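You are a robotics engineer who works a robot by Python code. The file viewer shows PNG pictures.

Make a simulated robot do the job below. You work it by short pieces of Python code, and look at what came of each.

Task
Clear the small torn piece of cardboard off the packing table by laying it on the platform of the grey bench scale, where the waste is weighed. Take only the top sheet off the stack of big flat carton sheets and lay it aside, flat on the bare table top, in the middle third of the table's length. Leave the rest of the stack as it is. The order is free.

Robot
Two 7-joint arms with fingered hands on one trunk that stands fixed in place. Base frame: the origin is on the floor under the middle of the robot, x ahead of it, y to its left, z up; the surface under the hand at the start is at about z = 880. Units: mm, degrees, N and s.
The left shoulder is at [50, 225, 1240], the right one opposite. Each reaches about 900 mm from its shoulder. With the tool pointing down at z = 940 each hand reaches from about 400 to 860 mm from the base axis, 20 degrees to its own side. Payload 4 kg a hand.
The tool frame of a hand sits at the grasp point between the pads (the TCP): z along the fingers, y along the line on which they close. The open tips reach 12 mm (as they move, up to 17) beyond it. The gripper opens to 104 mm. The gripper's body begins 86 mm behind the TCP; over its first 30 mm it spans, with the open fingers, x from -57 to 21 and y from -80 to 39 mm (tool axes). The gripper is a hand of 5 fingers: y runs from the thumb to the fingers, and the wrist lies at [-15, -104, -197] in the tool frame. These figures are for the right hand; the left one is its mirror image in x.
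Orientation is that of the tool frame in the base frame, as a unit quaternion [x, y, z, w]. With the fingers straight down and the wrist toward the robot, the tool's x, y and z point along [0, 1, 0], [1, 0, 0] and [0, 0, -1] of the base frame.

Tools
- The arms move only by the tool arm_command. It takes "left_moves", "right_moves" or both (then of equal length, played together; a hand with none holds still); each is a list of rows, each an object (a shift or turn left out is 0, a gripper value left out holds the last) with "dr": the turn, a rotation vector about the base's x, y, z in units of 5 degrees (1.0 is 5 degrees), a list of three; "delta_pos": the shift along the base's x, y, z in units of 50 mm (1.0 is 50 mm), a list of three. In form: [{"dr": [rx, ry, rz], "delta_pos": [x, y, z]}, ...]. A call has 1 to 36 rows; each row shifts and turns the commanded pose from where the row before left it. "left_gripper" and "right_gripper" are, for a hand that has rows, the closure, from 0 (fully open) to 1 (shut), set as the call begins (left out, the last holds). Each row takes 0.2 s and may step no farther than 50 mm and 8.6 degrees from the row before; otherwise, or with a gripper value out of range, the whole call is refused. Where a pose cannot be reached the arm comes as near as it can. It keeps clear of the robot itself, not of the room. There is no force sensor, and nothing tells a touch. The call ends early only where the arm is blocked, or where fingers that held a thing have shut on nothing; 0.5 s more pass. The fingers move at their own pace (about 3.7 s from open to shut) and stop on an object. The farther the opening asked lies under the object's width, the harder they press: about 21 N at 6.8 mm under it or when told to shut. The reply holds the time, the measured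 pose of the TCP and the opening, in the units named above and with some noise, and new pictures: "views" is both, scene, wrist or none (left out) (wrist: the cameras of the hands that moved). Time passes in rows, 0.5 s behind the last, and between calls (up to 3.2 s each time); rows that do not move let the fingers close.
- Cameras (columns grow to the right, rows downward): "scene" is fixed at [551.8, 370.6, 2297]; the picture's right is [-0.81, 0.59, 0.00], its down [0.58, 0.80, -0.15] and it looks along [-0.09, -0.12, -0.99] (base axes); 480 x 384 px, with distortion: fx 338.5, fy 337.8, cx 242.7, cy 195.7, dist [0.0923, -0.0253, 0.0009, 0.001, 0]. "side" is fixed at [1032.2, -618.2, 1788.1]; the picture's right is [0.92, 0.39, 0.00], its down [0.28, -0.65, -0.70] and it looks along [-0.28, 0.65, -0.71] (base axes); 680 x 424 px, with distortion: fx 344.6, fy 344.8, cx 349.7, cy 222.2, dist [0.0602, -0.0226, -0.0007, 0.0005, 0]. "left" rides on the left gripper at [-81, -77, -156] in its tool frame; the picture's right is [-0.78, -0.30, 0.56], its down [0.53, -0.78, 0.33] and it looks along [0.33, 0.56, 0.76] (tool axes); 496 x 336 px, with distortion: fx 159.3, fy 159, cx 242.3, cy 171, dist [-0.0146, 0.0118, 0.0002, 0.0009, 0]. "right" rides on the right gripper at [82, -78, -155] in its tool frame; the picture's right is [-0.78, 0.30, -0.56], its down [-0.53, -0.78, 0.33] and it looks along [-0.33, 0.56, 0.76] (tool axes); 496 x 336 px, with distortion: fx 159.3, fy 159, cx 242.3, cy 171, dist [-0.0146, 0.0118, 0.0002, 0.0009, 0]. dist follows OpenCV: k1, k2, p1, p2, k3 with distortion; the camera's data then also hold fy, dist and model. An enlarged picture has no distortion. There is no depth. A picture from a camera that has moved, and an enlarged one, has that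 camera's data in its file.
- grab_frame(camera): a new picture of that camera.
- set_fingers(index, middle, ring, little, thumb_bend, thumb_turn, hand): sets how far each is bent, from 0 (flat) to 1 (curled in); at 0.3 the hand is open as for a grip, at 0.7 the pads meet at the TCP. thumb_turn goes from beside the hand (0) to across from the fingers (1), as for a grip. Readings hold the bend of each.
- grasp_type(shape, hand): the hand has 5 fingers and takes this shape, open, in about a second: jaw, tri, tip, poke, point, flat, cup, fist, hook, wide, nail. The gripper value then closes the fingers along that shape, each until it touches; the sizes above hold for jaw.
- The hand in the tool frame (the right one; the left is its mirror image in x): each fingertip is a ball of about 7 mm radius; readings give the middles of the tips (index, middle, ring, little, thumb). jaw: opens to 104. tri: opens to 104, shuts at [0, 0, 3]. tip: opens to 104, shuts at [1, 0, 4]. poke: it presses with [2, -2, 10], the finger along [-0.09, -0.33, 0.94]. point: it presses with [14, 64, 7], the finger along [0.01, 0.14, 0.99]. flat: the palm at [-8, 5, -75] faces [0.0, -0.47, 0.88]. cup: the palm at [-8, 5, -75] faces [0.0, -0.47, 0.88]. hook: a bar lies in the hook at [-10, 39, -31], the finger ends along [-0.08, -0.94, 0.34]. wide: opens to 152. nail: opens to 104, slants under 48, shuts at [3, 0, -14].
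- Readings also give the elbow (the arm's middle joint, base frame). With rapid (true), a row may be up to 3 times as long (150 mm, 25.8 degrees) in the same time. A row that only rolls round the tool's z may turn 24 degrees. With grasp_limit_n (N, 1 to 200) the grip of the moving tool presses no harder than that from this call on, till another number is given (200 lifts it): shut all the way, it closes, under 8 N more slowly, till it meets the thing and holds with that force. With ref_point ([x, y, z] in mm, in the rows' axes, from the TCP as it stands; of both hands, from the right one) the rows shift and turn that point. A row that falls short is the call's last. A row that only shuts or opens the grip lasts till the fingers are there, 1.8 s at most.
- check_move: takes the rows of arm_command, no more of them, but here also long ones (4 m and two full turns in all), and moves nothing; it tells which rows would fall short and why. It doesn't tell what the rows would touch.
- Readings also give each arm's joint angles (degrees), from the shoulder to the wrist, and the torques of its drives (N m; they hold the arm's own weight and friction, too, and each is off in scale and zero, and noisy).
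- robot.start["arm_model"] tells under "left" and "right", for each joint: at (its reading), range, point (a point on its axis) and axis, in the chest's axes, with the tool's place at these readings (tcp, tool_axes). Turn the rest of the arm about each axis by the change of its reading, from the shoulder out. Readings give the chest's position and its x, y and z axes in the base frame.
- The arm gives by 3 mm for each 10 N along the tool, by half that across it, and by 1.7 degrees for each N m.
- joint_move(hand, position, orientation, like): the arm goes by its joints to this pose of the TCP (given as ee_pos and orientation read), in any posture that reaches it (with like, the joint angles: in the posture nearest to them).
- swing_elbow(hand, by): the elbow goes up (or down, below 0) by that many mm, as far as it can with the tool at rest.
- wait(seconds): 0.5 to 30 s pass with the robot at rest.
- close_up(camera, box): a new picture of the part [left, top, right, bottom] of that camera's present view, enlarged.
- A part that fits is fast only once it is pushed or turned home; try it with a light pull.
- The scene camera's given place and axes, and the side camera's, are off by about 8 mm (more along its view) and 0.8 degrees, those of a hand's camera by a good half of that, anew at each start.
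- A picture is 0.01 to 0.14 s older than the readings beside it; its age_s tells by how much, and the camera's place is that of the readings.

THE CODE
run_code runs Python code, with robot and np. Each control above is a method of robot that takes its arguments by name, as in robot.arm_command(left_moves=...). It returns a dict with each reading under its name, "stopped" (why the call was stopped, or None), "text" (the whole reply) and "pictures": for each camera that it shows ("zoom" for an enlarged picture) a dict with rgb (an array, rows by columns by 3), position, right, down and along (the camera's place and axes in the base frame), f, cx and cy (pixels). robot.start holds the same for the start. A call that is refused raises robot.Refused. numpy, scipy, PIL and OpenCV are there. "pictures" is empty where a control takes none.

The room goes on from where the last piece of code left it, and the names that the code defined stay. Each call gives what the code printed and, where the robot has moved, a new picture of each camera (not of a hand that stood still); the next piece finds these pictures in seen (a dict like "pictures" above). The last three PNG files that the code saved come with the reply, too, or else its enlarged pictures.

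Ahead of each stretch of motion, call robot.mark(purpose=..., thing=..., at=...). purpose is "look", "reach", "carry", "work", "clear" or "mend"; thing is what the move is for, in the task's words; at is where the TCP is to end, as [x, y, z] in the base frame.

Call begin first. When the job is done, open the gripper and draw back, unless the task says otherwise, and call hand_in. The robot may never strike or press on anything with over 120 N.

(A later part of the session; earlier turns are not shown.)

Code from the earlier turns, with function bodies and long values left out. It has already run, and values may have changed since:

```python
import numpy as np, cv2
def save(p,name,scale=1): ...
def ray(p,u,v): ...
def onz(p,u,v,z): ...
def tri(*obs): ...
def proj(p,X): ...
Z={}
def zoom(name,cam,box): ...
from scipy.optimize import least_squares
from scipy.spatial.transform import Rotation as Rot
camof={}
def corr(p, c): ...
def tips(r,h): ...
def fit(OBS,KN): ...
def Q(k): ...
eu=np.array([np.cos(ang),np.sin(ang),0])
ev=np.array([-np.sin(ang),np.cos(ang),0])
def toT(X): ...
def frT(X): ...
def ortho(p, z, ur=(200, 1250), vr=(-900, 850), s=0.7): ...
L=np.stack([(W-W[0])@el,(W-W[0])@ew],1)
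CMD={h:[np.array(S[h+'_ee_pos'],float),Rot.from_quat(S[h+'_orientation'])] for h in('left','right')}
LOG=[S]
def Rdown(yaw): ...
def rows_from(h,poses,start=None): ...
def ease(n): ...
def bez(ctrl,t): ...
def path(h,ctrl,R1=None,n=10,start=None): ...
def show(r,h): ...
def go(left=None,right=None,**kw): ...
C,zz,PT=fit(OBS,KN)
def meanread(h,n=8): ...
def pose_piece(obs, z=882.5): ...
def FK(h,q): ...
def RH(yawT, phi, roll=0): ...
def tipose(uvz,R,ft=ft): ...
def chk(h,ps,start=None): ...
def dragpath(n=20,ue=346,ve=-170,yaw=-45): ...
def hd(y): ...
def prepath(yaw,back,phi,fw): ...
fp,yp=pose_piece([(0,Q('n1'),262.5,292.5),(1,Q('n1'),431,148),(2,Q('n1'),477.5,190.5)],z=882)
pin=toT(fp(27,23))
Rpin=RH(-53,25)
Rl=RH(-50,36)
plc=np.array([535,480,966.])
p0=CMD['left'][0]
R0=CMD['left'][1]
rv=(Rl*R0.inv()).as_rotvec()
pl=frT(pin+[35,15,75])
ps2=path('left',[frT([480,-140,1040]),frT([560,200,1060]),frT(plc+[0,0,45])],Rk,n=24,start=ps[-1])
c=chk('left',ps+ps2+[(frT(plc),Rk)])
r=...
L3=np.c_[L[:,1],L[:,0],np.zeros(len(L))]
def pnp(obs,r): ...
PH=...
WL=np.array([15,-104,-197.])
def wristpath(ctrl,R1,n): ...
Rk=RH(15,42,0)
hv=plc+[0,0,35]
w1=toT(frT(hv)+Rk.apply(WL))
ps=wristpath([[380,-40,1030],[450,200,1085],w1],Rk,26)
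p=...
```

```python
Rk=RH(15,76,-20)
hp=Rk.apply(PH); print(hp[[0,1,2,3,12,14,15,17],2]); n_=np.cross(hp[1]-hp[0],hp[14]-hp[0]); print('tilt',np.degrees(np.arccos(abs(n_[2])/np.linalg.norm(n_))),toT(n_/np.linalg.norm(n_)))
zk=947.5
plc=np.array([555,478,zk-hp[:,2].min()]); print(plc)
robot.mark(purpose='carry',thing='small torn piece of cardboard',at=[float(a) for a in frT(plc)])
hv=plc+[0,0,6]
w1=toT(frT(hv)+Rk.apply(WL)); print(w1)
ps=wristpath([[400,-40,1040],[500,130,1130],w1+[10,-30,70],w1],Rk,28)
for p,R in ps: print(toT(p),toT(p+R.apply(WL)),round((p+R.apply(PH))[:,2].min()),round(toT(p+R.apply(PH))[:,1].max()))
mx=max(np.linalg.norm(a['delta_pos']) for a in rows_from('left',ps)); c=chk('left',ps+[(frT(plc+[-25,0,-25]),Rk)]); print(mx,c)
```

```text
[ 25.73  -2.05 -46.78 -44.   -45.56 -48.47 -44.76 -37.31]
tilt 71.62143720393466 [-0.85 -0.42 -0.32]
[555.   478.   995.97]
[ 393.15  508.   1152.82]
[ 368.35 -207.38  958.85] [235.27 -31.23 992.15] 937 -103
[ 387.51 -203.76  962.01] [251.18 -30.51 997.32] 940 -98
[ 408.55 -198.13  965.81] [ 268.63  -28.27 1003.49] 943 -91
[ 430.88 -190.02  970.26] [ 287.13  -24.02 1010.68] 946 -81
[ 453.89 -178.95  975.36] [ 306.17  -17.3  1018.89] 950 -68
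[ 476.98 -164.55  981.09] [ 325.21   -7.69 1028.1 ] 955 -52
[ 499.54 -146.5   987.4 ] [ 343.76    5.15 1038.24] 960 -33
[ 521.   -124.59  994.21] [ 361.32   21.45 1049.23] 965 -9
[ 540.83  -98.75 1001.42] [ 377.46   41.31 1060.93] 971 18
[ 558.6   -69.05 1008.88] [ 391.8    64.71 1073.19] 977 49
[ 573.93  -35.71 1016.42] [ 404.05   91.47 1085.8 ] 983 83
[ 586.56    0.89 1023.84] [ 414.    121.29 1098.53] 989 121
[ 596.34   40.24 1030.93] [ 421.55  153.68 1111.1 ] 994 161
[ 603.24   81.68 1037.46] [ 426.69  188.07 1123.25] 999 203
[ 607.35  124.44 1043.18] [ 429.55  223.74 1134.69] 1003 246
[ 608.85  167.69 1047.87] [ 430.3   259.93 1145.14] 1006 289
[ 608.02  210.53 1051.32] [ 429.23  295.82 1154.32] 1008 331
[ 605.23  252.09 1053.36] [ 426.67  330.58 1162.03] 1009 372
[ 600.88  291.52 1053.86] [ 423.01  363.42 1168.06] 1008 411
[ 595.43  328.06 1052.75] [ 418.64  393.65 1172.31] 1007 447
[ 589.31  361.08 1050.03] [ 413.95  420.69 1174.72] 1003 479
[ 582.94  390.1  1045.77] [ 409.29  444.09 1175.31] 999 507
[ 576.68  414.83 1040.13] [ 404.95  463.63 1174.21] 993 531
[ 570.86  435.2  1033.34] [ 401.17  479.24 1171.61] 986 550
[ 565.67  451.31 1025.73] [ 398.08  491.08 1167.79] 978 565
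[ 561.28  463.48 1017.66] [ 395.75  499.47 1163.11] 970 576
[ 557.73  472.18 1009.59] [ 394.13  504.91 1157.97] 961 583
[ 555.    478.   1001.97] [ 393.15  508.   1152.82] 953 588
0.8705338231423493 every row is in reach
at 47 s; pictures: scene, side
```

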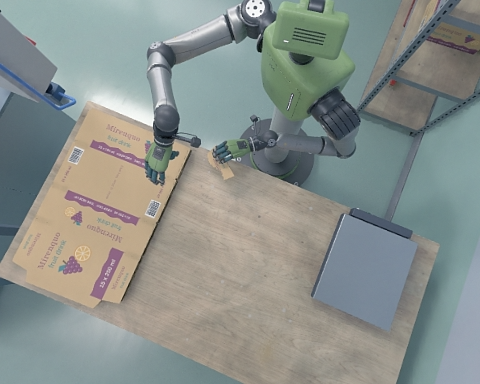

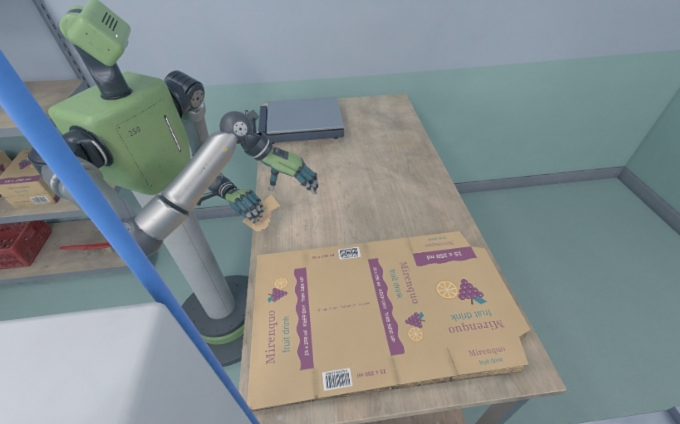

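```python
plc=np.array([580,480,zk-hp[:,2].min()])
robot.mark(purpose='carry',thing='small torn piece of cardboard',at=[float(a) for a in frT(plc)])
w1=toT(frT(plc+[0,0,6])+Rk.apply(WL))
ps=wristpath([[400,-40,1040],[500,130,1130],w1+[10,-30,70],w1],Rk,28)
c=chk('left',ps); print(c)
if c.startswith('every'):
    r=go(left=ps); print(toT(tips(r,'left')),toT(r['left_elbow']))
    p=zoom('n1','side',[275,85,345,135]); save(p,'n1.png',2)
    p=zoom('n3','left',[190,120,320,260]); save(p,'n3.png',2)
```

```text
every row is in reach
t 53.2 stopped None
left pos [253.1, 709.8, 1002.3] cmd [ 254.8   708.43 1001.97] rot err [-0.04 -0.11 -0.04] open 0.0
 bend [0.7, 0.71, 0.71, 0.71, 0.7, 1.0] tips [[-5.9, 6.2, 4.4], [10.6, 6.0, 2.9], [27.8, 5.0, -1.2], [42.0, 4.6, -12.2], [1.8, -8.4, 3.8]]
 q [-47.8, 36.9, 73.6, 106.5, 67.0, -55.4, 17.6] tau [-2.55, 8.06, 10.5, 3.91, 0.02, 1.38, 0.01] elbow [-145.1, 451.2, 1054.0]
[[ 587.75  477.6  1001.73]
 [ 583.09  492.89  997.38]
 [ 576.7   509.23  994.98]
 [ 569.37  524.84 1000.03]
 [ 572.32  479.91  996.3 ]] [ 104.85  462.22 1054.  ]
n1 (423, 680, 3) {'position': array([1032.2, -618.2, 1788.1]), 'right': array([0.92, 0.39, 0.  ]), 'down': array([ 0.28, -0.65, -0.7 ]), 'along': array([-0.28,  0.65, -0.71]), 'f': 2963.1, 'cx': 679.3, 'cy': 1167.6, 'age_s': 0.099}
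n3 (331, 496, 3) {'position': array([ 196.3,  606.9, 1155.3]), 'right': array([ 0.56, -0.77, -0.31]), 'down': array([-0.71, -0.25, -0.66]), 'along': array([ 0.43,  0.59, -0.68]), 'f': 374.0, 'cx': 218.2, 'cy': 120.3, 'age_s': 0.045}
at 53 s; pictures: scene, left, side, n1.png, n3.png
```

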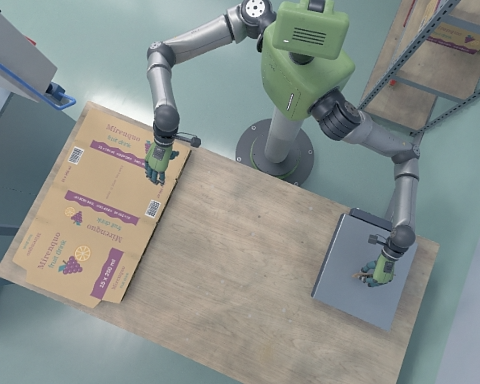

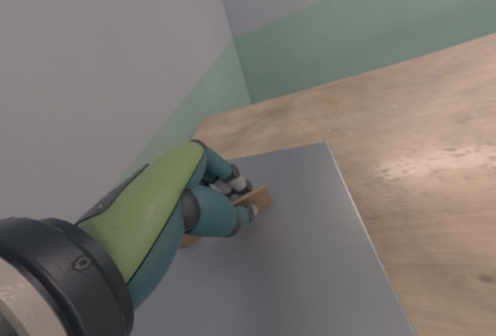

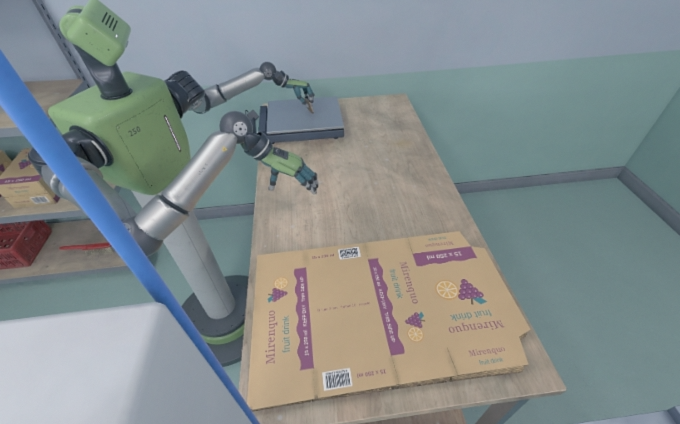

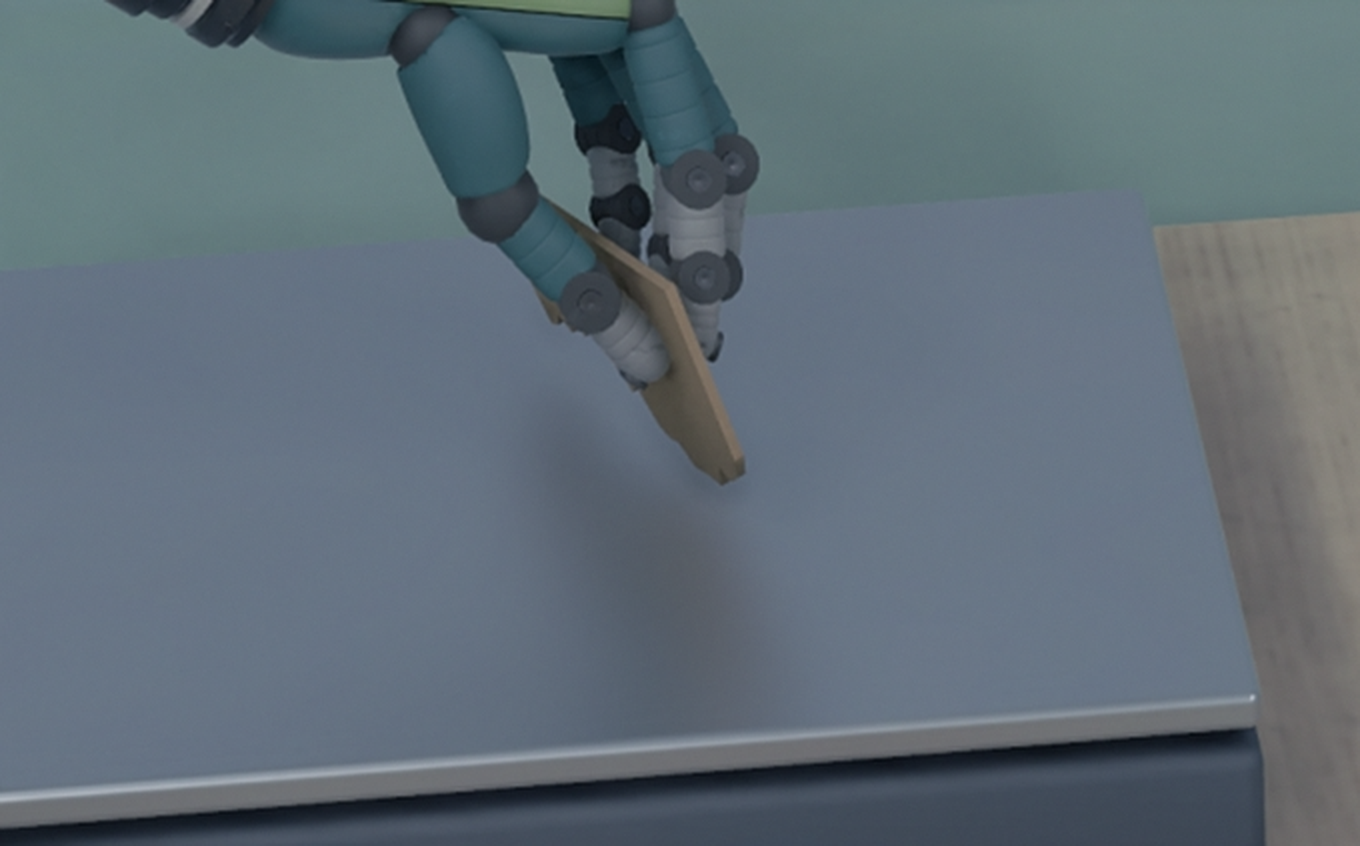

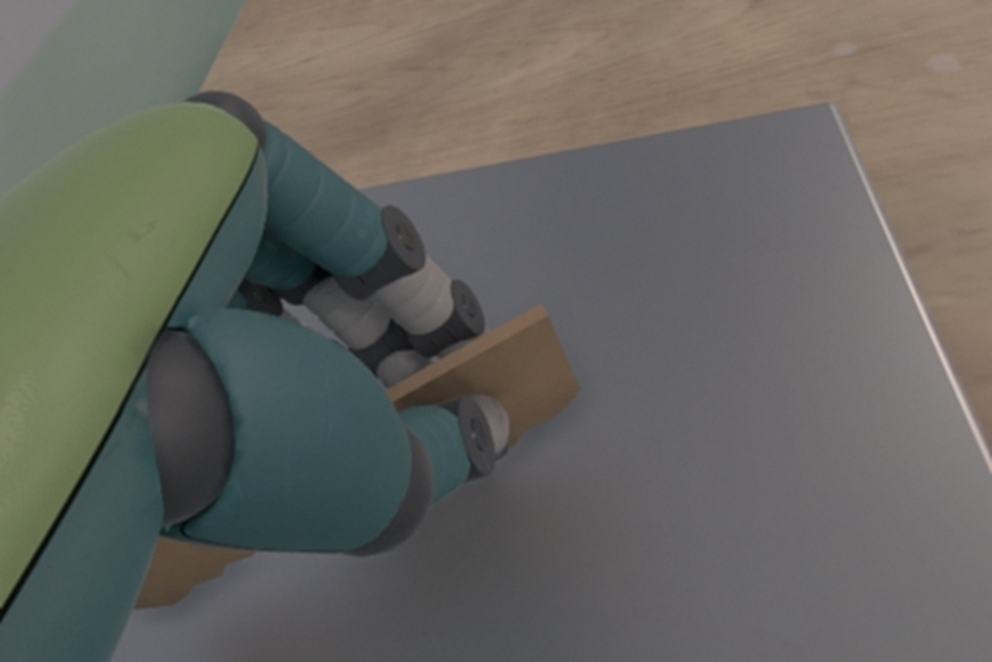

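```python
print(tri((Q('n3'),415,51.5),(Q('n1'),625.5,347),(Q('z16'),105,281)))
for z in (940,944,948,952): print(z,toT(onz(Q('n3'),415,51.5,z)),toT(onz(Q('n1'),625.5,347,z)),toT(onz(Q('z16'),105,281,z)))
print(toT(onz(Q('n3'),422,24,879)),toT(PT['sp5']),toT(onz(Q('n3'),471.5,31,879)),toT(PT['sp4']))
X=np.array(r['left_ee_pos'])+Rot.from_quat(r['left_orientation']).apply(PH)
im=cv2.resize(np.ascontiguousarray(Z['n1']['rgb']),None,fx=2,fy=2,interpolation=cv2.INTER_CUBIC)
for u,v in proj(Q('n1'),X): cv2.circle(im,(int(2*u+1),int(2*v+1)),2,(255,0,0),-1)
save(im,'a.png')
```

```text
(array([440.  , 682.08, 945.27]), [1.5, 0.4, 1.4])
940 [733.71 362.29 940.  ] [727.12 371.3  940.  ] [725.2  363.25 940.  ]
944 [728.94 363.59 944.  ] [726.39 364.52 944.  ] [725.01 362.28 944.  ]
948 [724.17 364.88 948.  ] [725.66 357.73 948.  ] [724.82 361.32 948.  ]
952 [719.39 366.18 952.  ] [724.93 350.95 952.  ] [724.64 360.36 952.  ]
[849.23 325.55 879.  ] [849.76 323.93 878.11] [821.8  287.99 879.  ] [821.21 286.35 878.11]
at 53 s; pictures: a.png
```

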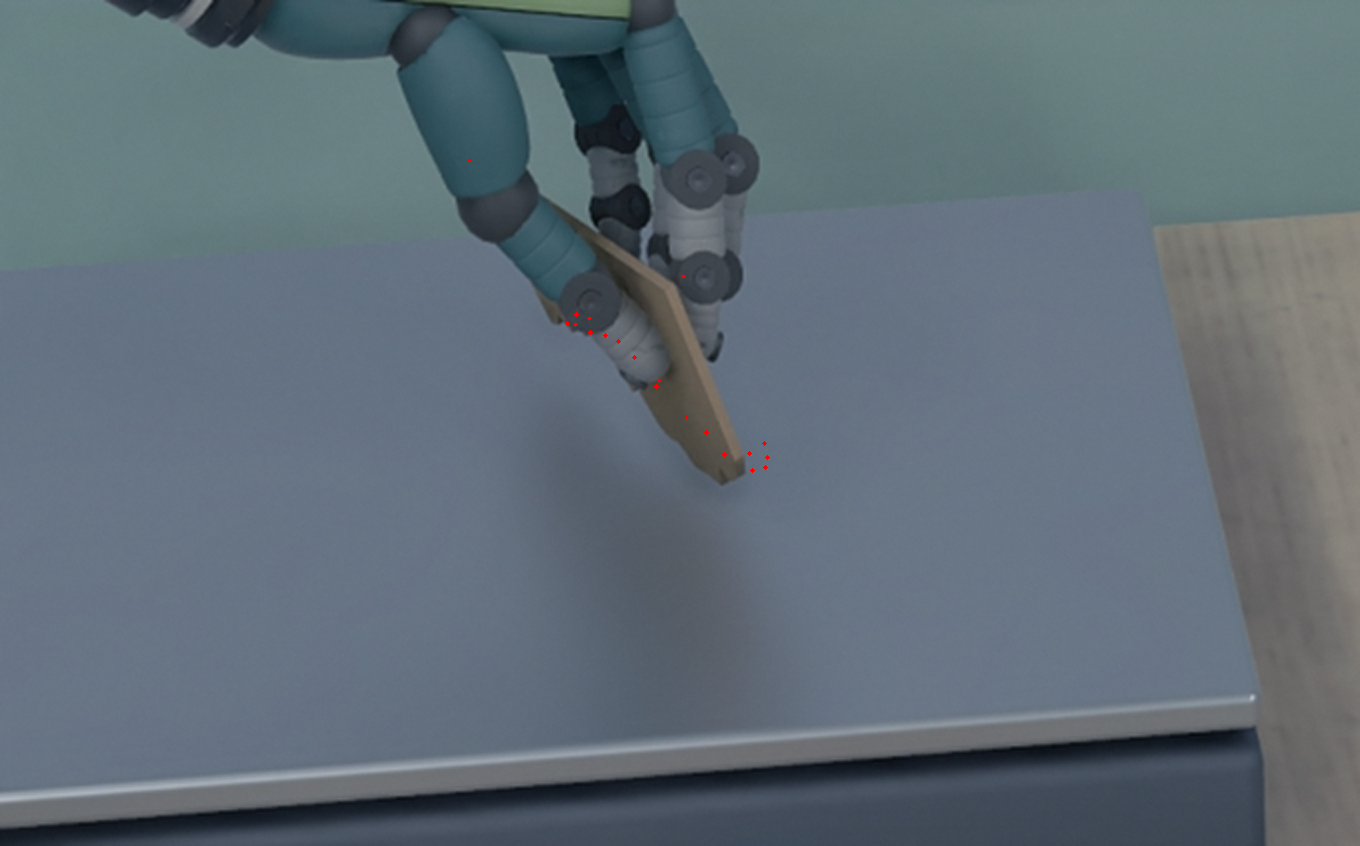

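```python
bk=frT([-0.92,-0.38,0])
p0=CMD['left'][0]
r=go(left=path('left',[p0+[0,0,-6]+bk*3],n=2))
p0=CMD['left'][0]; pe=p0+[0,0,-20]+bk*36
robot.mark(purpose='clear',thing='small torn piece of cardboard',at=[float(a) for a in pe])
r=go(left=path('left',[p0+[0,0,-6],p0+[0,0,-21]+bk*8,pe],n=16),left_gripper=0.0); print(toT(tips(r,'left')))
p=zoom('n1','side',[270,85,340,135]); save(p,'n1.png',2)
p=zoom('n3','left',[170,110,340,290]); save(p,'n3.png',2)
```

```text
t 53.9 stopped None
left pos [250.9, 706.5, 997.3] cmd [253.   706.05 995.97] rot err [ 0.14 -0.06 -0.16] open 0.0
 bend [0.7, 0.7, 0.71, 0.71, 0.7, 1.0] tips [[-5.9, 6.2, 4.4], [10.6, 6.0, 2.9], [27.8, 5.0, -1.2], [42.0, 4.6, -12.2], [1.8, -8.4, 3.8]]
 q [-47.7, 36.3, 73.1, 106.8, 66.8, -55.0, 17.3] tau [-2.51, 7.58, 9.95, 3.82, -0.03, 1.34, 0.0] elbow [-148.1, 443.6, 1056.1]
t 59.7 stopped None
left pos [230.0, 678.4, 977.4] cmd [231.46 677.41 975.97] rot err [ 0.   -0.01 -0.04] open 97.2
 bend [0.3, 0.3, 0.3, 0.3, 0.35, 0.97] tips [[-5.8, 57.7, 2.9], [11.6, 59.0, 4.0], [28.3, 59.9, 0.3], [42.7, 57.0, -19.2], [0.1, -58.6, 1.1]]
 q [-48.7, 29.5, 72.4, 112.2, 65.9, -53.6, 16.3] tau [-3.51, 7.01, 10.42, 3.88, 0.16, 1.43, -0.05] elbow [-169.2, 413.6, 1040.7]
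[[598.55 479.83 989.86]
 [595.87 495.77 983.2 ]
 [591.46 512.19 981.07]
 [579.08 529.33 993.26]
 [490.02 447.22 963.03]]
n1 (423, 680, 3) {'position': array([1032.2, -618.2, 1788.1]), 'right': array([0.92, 0.39, 0.  ]), 'down': array([ 0.28, -0.65, -0.7 ]), 'along': array([-0.28,  0.65, -0.71]), 'f': 2963.1, 'cx': 721.7, 'cy': 1167.6, 'age_s': 0.062}
n3 (331, 496, 3) {'position': array([ 173.8,  574.8, 1129.8]), 'right': array([ 0.56, -0.77, -0.31]), 'down': array([-0.7 , -0.25, -0.66]), 'along': array([ 0.43,  0.59, -0.68]), 'f': 290.7, 'cx': 224.8, 'cy': 111.9, 'age_s': 0.018}
at 60 s; pictures: scene, left, side, n1.png, n3.png
```

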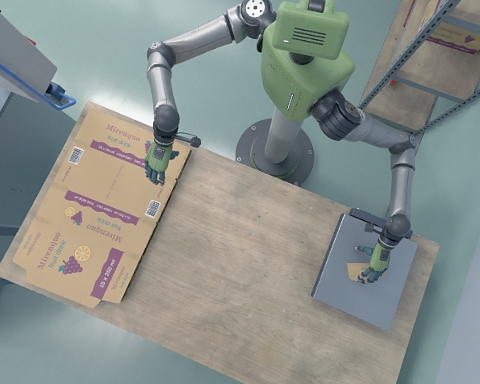

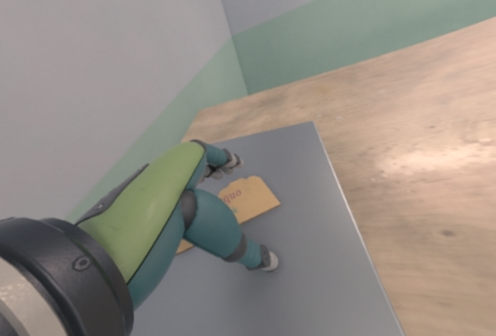

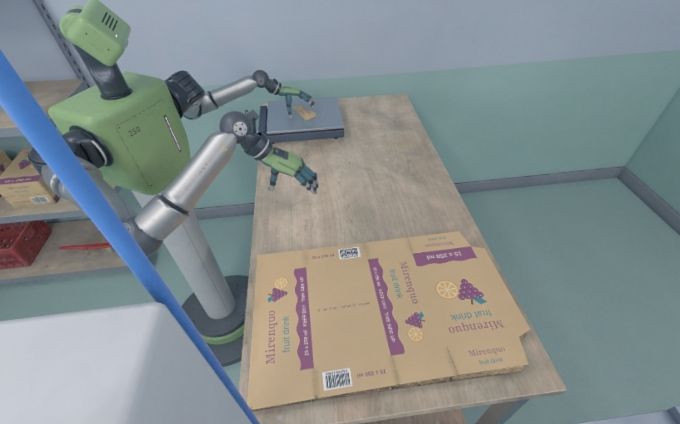

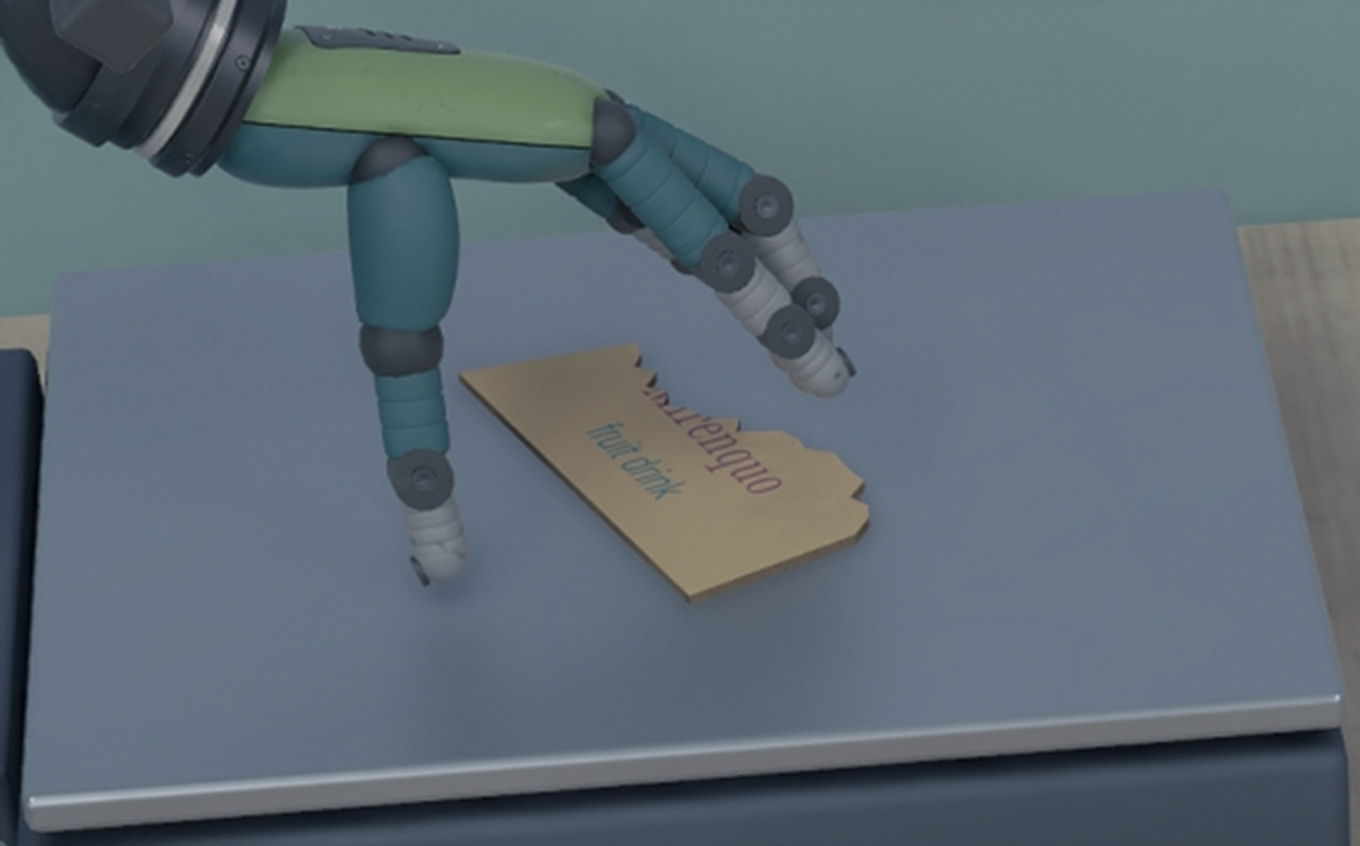

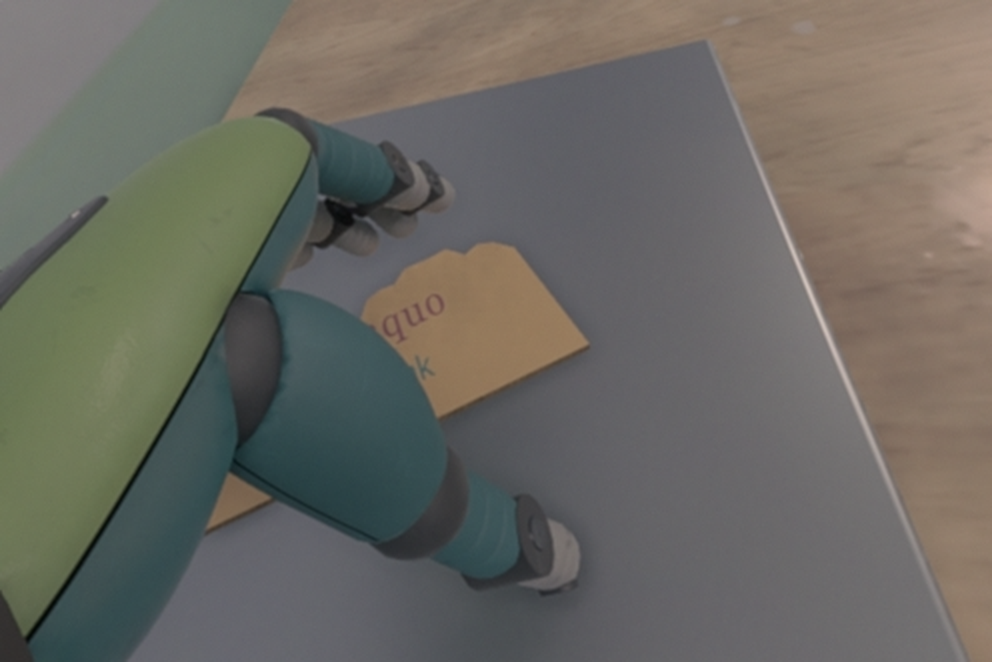

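```python
FR=np.array([[12.8,96.7,-25.8],[-10.6,106,-19.6],[-32.5,97.5,-24],[-54,73,-33],[40.4,57,-46.7]])
fr=FR[1:4].mean(0)
Rs=RH(-8,82,10.5); print(toT(Rs.apply(FR-fr)))
REF={}
for nm,cam,box in [('r1','side',[230,330,380,424]),('r2','side',[420,300,570,410]),('r3','side',[240,230,380,290]),('r4','scene',[70,245,160,317])]:
    REF[nm]=(cam,box,robot.close_up(camera=cam,box=box)['pictures']['zoom'])
print('second sheet near-left',toT(onz(Q('z15'),82,187,912.2)),toT(onz(Q('z6'),304,109,912.2)),'near-right',toT(onz(Q('z2'),81,347,912.2)),toT(onz(Q('z13'),250,97,912.2)))
uc=712.; a_=185.; v0=-324.3-a_
def rpose(u,v,z,th=0,R=Rs):
    R2=Rot.from_rotvec(-eu*th)*R
    return (frT([u,v,z])-R2.apply(fr),R2)
hov=rpose(uc,v0,935)
n=14
psr=path('right',[hov[0]+[-20,30,120],hov[0]],Rs,n=n)
pl=frT([500,440,1115]); psl=path('left',[CMD['left'][0]+[0,0,80],pl],RH(10,85,-5),n=n)
c=chk('right',psr+[rpose(uc,v0,915),rpose(uc,-320,915),rpose(uc,-295,911,0.165),rpose(uc,-60,896,0.076),rpose(uc,15,882)]); c2=chk('left',psl); print(c,c2)
if c.startswith('every') and c2.startswith('every'):
    robot.mark(purpose='reach',thing='top sheet of the stack',at=[float(a) for a in rpose(uc,v0,916)[0]])
    r=robot.grasp_type(shape='flat',hand='right')
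    r=go(left=psl,right=psr); print(toT(tips(r,'right')),toT(r['right_elbow']))
```

```text
[[ 10.57  43.2    9.11]
 [ 17.46  19.89   0.08]
 [  5.44  -0.75  -0.79]
 [-22.9  -19.13   0.71]
 [-27.85  73.21  29.06]]
second sheet near-left [ 361.82 -323.54  912.2 ] [ 362.08 -323.11  912.2 ] near-right [ 365.68 -773.31  912.2 ] [ 364.72 -773.89  912.2 ]
right hand would fall short: row 18, 19 (row 18: the arm would meet the robot's body; short by 12.0 mm and 0.0 degrees; no clear posture reaches the last pose from here) every row is in reach
at 63 s; pictures: scene, side, 174_zoom.png, 175_zoom.png, 176_zoom.png
```

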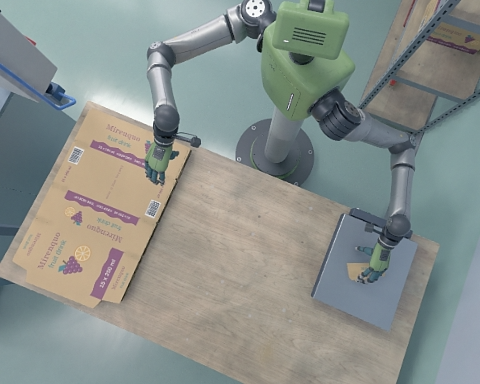

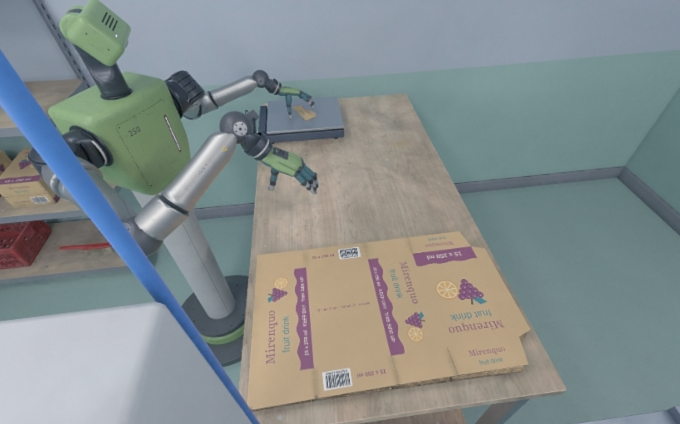

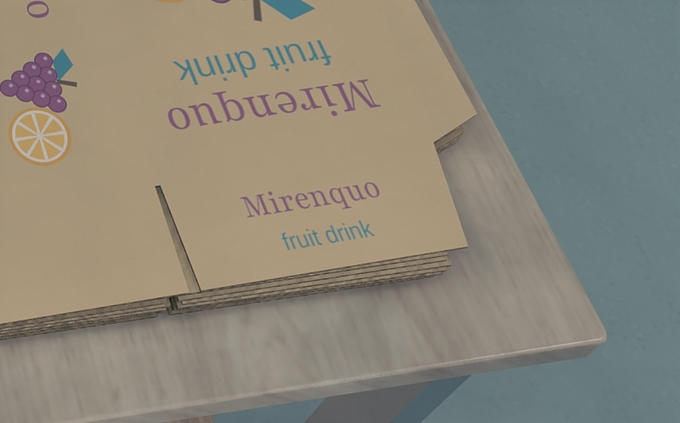

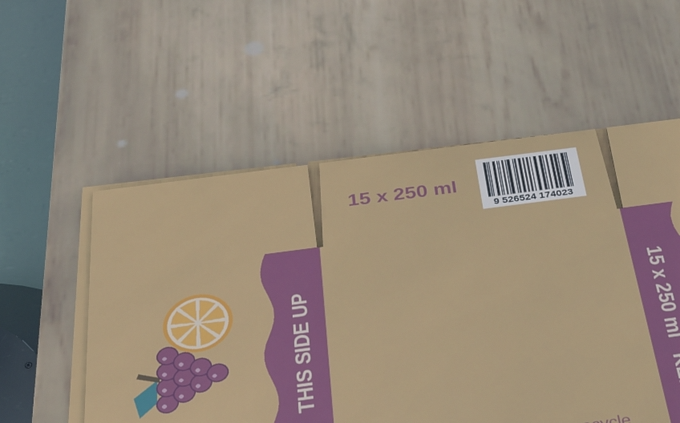

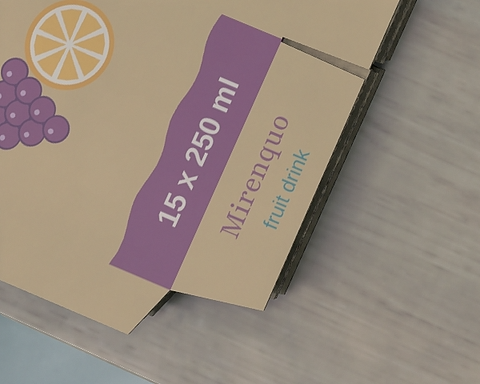

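```python
for yaw in (-5,0,5,10,20):
  for u_ in (690,712):
    R_=RH(yaw,82,10.5)
    vs=np.arange(-440,-601,-20); t=chk('right',[rpose(u_,v,917,0,R_) for v in vs])
    import re
    def first(t,vs):
        m=re.search(r'short: row (\d+)',t); return None if not m else vs[int(m.group(1))-1]
    vs2=np.r_[-440,-300,-200,np.arange(-120,81,20)]; t2=chk('right',[rpose(u_,v,896,0.076,R_) for v in vs2]); t3=chk('right',[rpose(u_,v,883,0,R_) for v in vs2])
    print(yaw,u_,first(t,vs),first(t2,vs2),first(t3,vs2))
```

```text
-5 690 None -20 -20
-5 712 -580 -40 -40
0 690 -600 0 0
0 712 -560 -20 -20
5 690 -580 20 20
5 712 -540 0 0
10 690 -540 20 40
10 712 -520 0 20
20 690 -500 60 60
20 712 -460 40 -440
at 67 s; pictures: scene, side
```

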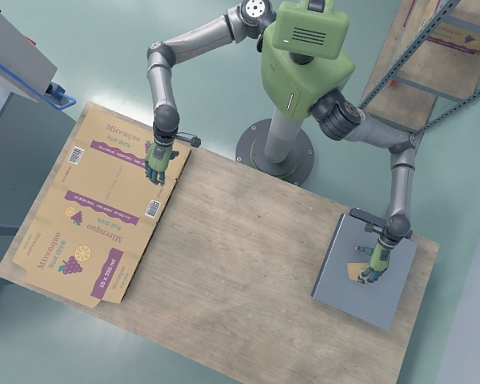

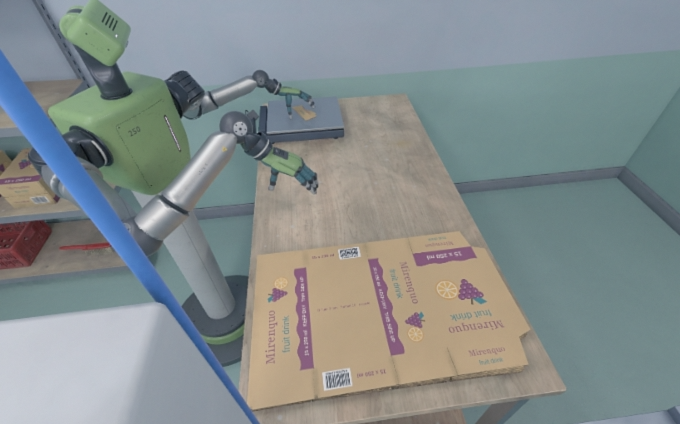

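```python
Rs=RH(0,82,10.5); uc=708.; a_=195.; v0=-324.3-a_
def rpose(u,v,z,th=0,R=None):
    R2=Rot.from_rotvec(-eu*th)*(Rs if R is None else R)
    return (frT([u,v,z])-R2.apply(fr),R2)
print(toT(Rot.from_rotvec(-eu*0.1).apply(ev)))
hov=rpose(uc,v0,931)
n=14
psr=path('right',[hov[0]+[-20,30,120],hov[0]],Rs,n=n)
c=chk('right',psr+[rpose(uc,v0,915),rpose(uc,-320,915),rpose(uc,-295,911,0.165),rpose(uc,-55,896,0.076),rpose(uc,-75,883,0,RH(12,82,10.5)),rpose(uc,-5,883,0,RH(12,82,10.5))]); c2=chk('left',psl); print(c,c2)
if c.startswith('every') and c2.startswith('every'):
    robot.mark(purpose='reach',thing='top sheet of the stack',at=[float(a) for a in rpose(uc,v0,916)[0]])
    r=robot.grasp_type(shape='flat',hand='right')
    r=go(left=psl,right=psr); print(toT(tips(r,'right')),toT(r['right_elbow']))
    rfree=r
```

```text
[-0.   1.  -0.1]
every row is in reach every row is in reach
t 73.4 stopped None
left pos [204.8, 634.5, 1117.4] cmd [ 206.31  633.27 1115.  ] rot err [ 0.11  0.05 -0.2 ] open 97.1
 bend [0.3, 0.3, 0.3, 0.3, 0.35, 0.97] tips [[-5.8, 57.7, 2.9], [11.6, 59.0, 4.0], [28.3, 59.9, 0.3], [42.7, 57.0, -19.2], [0.1, -58.6, 1.1]]
 q [-49.7, 43.1, 93.6, 122.6, 69.1, -90.7, 19.1] tau [-2.84, 7.44, 8.7, 1.33, -0.1, 1.03, 0.03] elbow [-136.0, 478.4, 1084.0]
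t 73.4 stopped None
right pos [779.8, -98.9, 897.4] cmd [778.53 -97.76 899.42] rot err [-0.2   0.05 -0.43] open 0.0
 bend [0.0, 0.0, 0.0, 0.02, 0.7, 0.0] tips [[11.9, 96.2, -23.7], [-10.8, 106.4, -19.3], [-32.6, 96.9, -23.6], [-53.9, 73.0, -33.3], [40.6, 57.1, -47.5]]
 q [64.5, 11.0, -49.0, 34.3, 72.2, -46.9, -21.3] tau [22.16, 0.95, 3.07, 4.38, 0.22, 0.85, 0.09] elbow [368.6, -278.0, 1102.8]
[[ 712.9  -477.77  935.56]
 [ 723.43 -499.65  928.57]
 [ 713.26 -521.55  927.56]
 [ 688.08 -543.44  929.97]
 [ 671.11 -452.48  958.66]] [ 175.7  -426.94 1102.8 ]
at 73 s; pictures: scene, right, left, side
```

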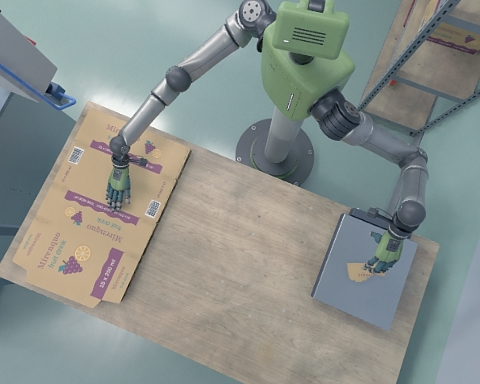

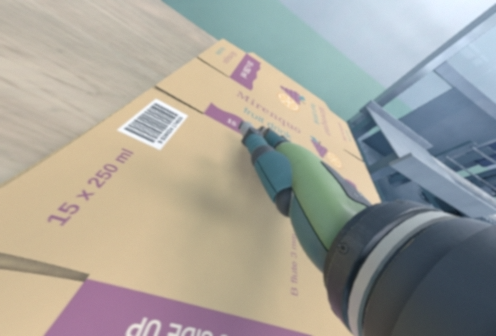

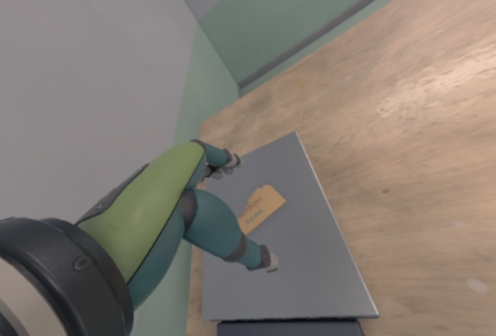

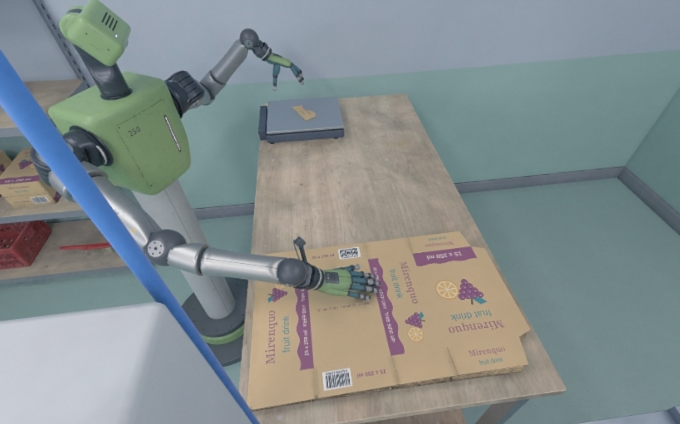

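```python
def force(r,r0,h='right',pt=None):
    P_,A,R=FK(h,r[h+'_joint angles']); X=P_[7]+R.apply(fr)
    J=np.array([np.cross(A[i],X-P_[i])/1000 for i in range(7)])
    w=1/np.array([.4,.35,.25,.2,.08,.08,.04])
    d=np.array(r[h+'_joint torques'])-np.array(r0[h+'_joint torques'])
    return toT(np.linalg.lstsq(J*w[:,None],d*w,rcond=None)[0])
r=go(right=path('right',[rpose(uc,v0,919)[0]],n=4)); print(toT(tips(r,'right'))); F=force(r,rfree); print('F',F)
def compare(names):
    ims=[]
    for nm in names:
        cam,box,p0_=REF[nm]; p=robot.close_up(camera=cam,box=box)['pictures']['zoom']; Z[nm]=p; camof[nm]=cam
        ims.append(np.hstack([p0_['rgb'],p['rgb']]))
    save(np.vstack(ims),'cmp.png')
if -12<F[2]<-2.5:
    robot.mark(purpose='carry',thing='top sheet of the stack',at=[float(a) for a in rpose(uc,-5,885)[0]])
    r=go(right=[rpose(uc,v0+d,919) for d in (3,8,15)]); print(toT(tips(r,'right')),'F',force(r,rfree))
    compare(['r1','r2'])
```

```text
t 76.5 stopped None
right pos [780.2, -98.1, 886.7] cmd [778.53 -97.76 887.42] rot err [-0.03 -0.58 -0.4 ] open 0.0
 bend [0.0, 0.0, 0.0, 0.02, 0.7, 0.0] tips [[11.9, 96.2, -23.7], [-10.8, 106.8, -20.6], [-32.5, 99.4, -24.6], [-53.9, 73.0, -33.3], [40.6, 57.1, -47.5]]
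 q [64.1, 10.1, -48.3, 32.4, 72.8, -45.6, -23.5] tau [19.9, 1.01, 1.74, 3.67, 0.02, 0.36, 0.07] elbow [366.2, -271.5, 1100.2]
[[ 713.22 -477.12  925.86]
 [ 724.04 -499.25  920.37]
 [ 716.01 -521.07  919.36]
 [ 688.5  -542.82  920.2 ]
 [ 671.17 -451.78  948.42]]
F [ 0.36  0.37 -2.81]
t 77.6 stopped None
right pos [774.1, -84.9, 888.5] cmd [770.89 -84.85 887.42] rot err [ 0.22 -0.59 -0.5 ] open 0.0
 bend [0.0, 0.0, 0.0, 0.02, 0.7, 0.0] tips [[11.9, 96.2, -23.7], [-10.8, 107.3, -20.0], [-33.8, 97.9, -25.3], [-54.5, 74.4, -33.5], [40.6, 57.1, -47.5]]
 q [62.7, 10.9, -49.3, 36.7, 70.7, -45.2, -19.2] tau [17.71, -0.08, 1.9, 3.74, 0.27, 0.03, -0.03] elbow [363.8, -278.1, 1094.2]
[[ 714.61 -462.95  927.89]
 [ 725.99 -484.99  921.83]
 [ 715.75 -508.24  921.45]
 [ 691.14 -529.26  922.22]
 [ 672.55 -437.62  950.44]] F [ 0.82  1.85 -4.07]
at 78 s; pictures: scene, right, side, cmp.png
```

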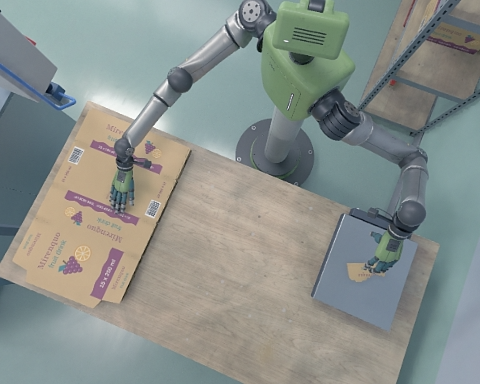

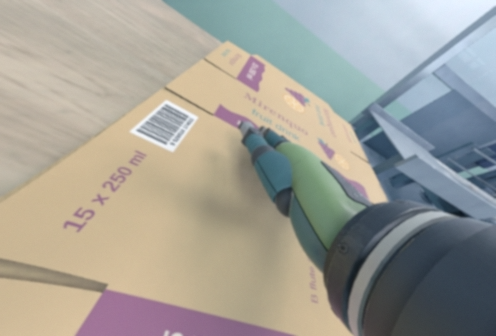

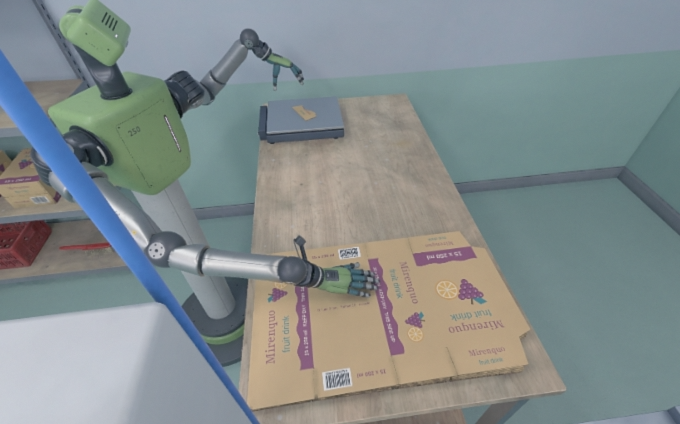

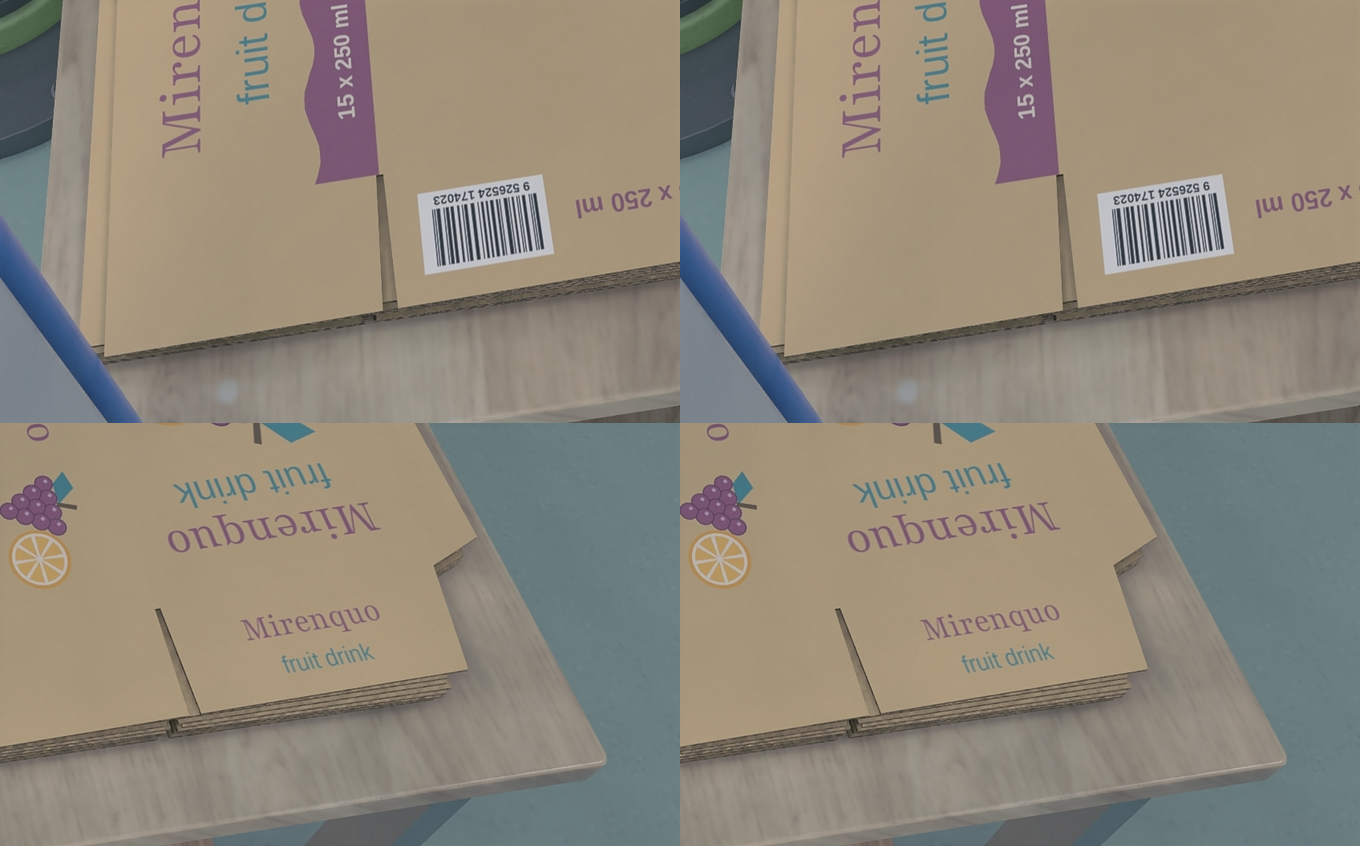

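```python
vh=v0+15
r=go(right=[rpose(uc,vh,916),rpose(uc,vh,913)]+[rpose(uc,vh+d,913) for d in (2,6,11,15)]); vh+=15; print(toT(tips(r,'right')),'F',force(r,rfree))
compare(['r1','r2'])
```

```text
t 81.5 stopped None
right pos [768.1, -73.7, 888.1] cmd [763.25 -71.94 881.42] rot err [ 0.64 -1.47 -0.65] open 0.0
 bend [0.0, 0.0, 0.0, 0.0, 0.7, 0.0] tips [[11.9, 96.2, -23.7], [-11.5, 106.9, -20.2], [-34.2, 99.0, -24.4], [-54.6, 75.3, -36.6], [40.6, 57.1, -47.5]]
 q [61.1, 11.5, -50.1, 40.8, 68.3, -44.1, -15.3] tau [15.2, -1.13, 0.6, 3.4, 0.23, -0.92, 0.01] elbow [361.3, -279.8, 1084.0]
[[ 714.48 -450.43  929.03]
 [ 725.47 -473.22  923.21]
 [ 716.83 -496.01  921.93]
 [ 691.29 -517.36  926.22]
 [ 672.11 -424.95  950.83]] F [-0.53  3.61 -6.72]
at 82 s; pictures: scene, right, side, cmp.png
```

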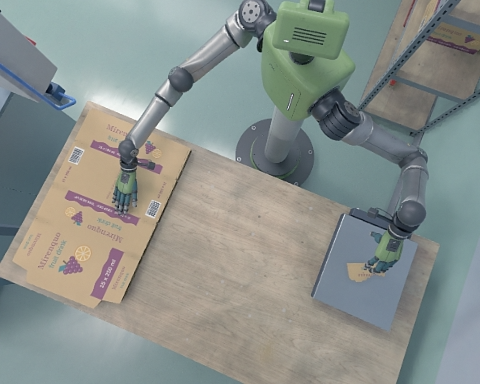

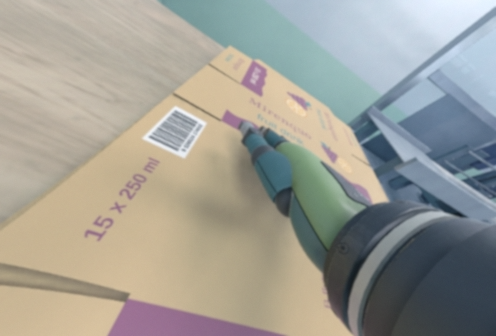

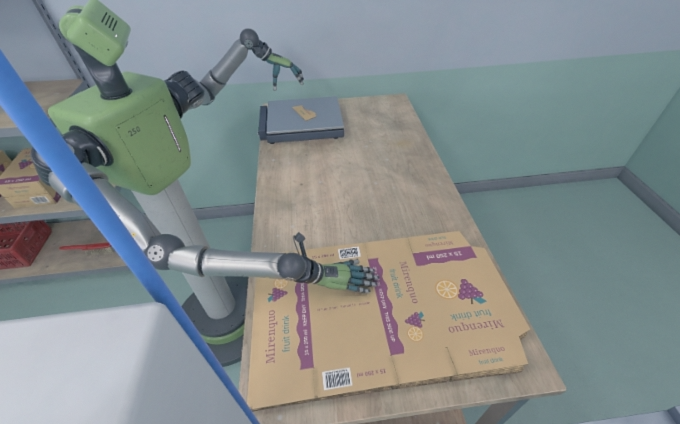

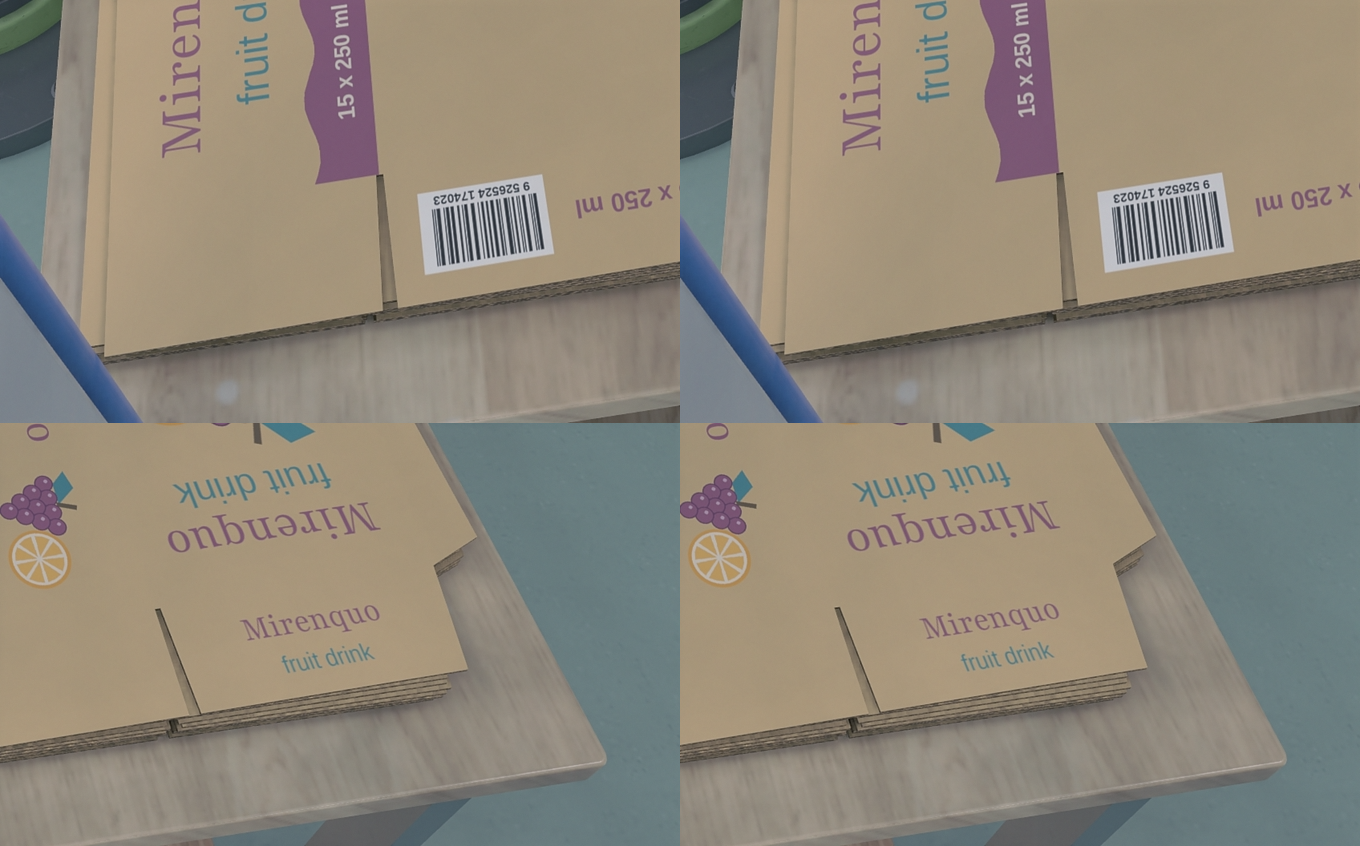

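```python
def shift(nm,box):
    a=cv2.cvtColor(np.ascontiguousarray(REF[nm][2]['rgb']),cv2.COLOR_RGB2GRAY).astype(np.float32); b=cv2.cvtColor(np.ascontiguousarray(Z[nm]['rgb']),cv2.COLOR_RGB2GRAY).astype(np.float32)
    x0,y0,x1,y1=box; Wm=np.array([[1,0,x0],[0,1,y0]],np.float32)
    cc,Wm=cv2.findTransformECC(a[y0:y1,x0:x1],b,Wm,cv2.MOTION_TRANSLATION,(3,100,1e-6),None,1)
    return round(cc,3),Wm[:,2]-[x0,y0]
print('top',shift('r1',[420,170,560,280]),shift('r2',[230,170,390,250]))
print('second',shift('r1',[70,335,100,350]),'lower',shift('r2',[400,262,460,285]))
a=np.hstack([REF['r2'][2]['rgb'][225:295,390:480],Z['r2']['rgb'][225:295,390:480]]); b=np.hstack([REF['r1'][2]['rgb'][315:385,65:155],Z['r1']['rgb'][315:385,65:155]])
save(np.vstack([a,b]),'a.png',7)
for rr in LOG[-3:]: print(np.array(rr['right_joint torques'])-np.array(rfree['right_joint torques']))
P_,A,R=FK('right',r['right_joint angles']); X=P_[7]+R.apply(fr); print(toT(np.array([np.cross(A[i],X-P_[i])/1000 for i in range(7)])))
```

```text
top (0.998, array([-0.05, -1.89])) (0.988, array([-0.64, -1.56]))
second (0.992, array([-0.92, -1.48])) lower (0.902, array([-0.87, -0.45]))
[-2.26  0.06 -1.33 -0.71 -0.2  -0.49 -0.02]
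[-4.45 -1.03 -1.17 -0.64  0.05 -0.82 -0.12]
[-6.96 -2.08 -2.47 -0.98  0.01 -1.77 -0.08]
[[ 0.28 -0.16  0.81]
 [-0.32 -0.82 -0.08]
 [ 0.07 -0.17  0.3 ]
 [ 0.16  0.38  0.37]
 [ 0.03  0.13  0.05]
 [ 0.13 -0.11  0.2 ]
 [-0.01 -0.05 -0.02]]
at 82 s; pictures: a.png
```

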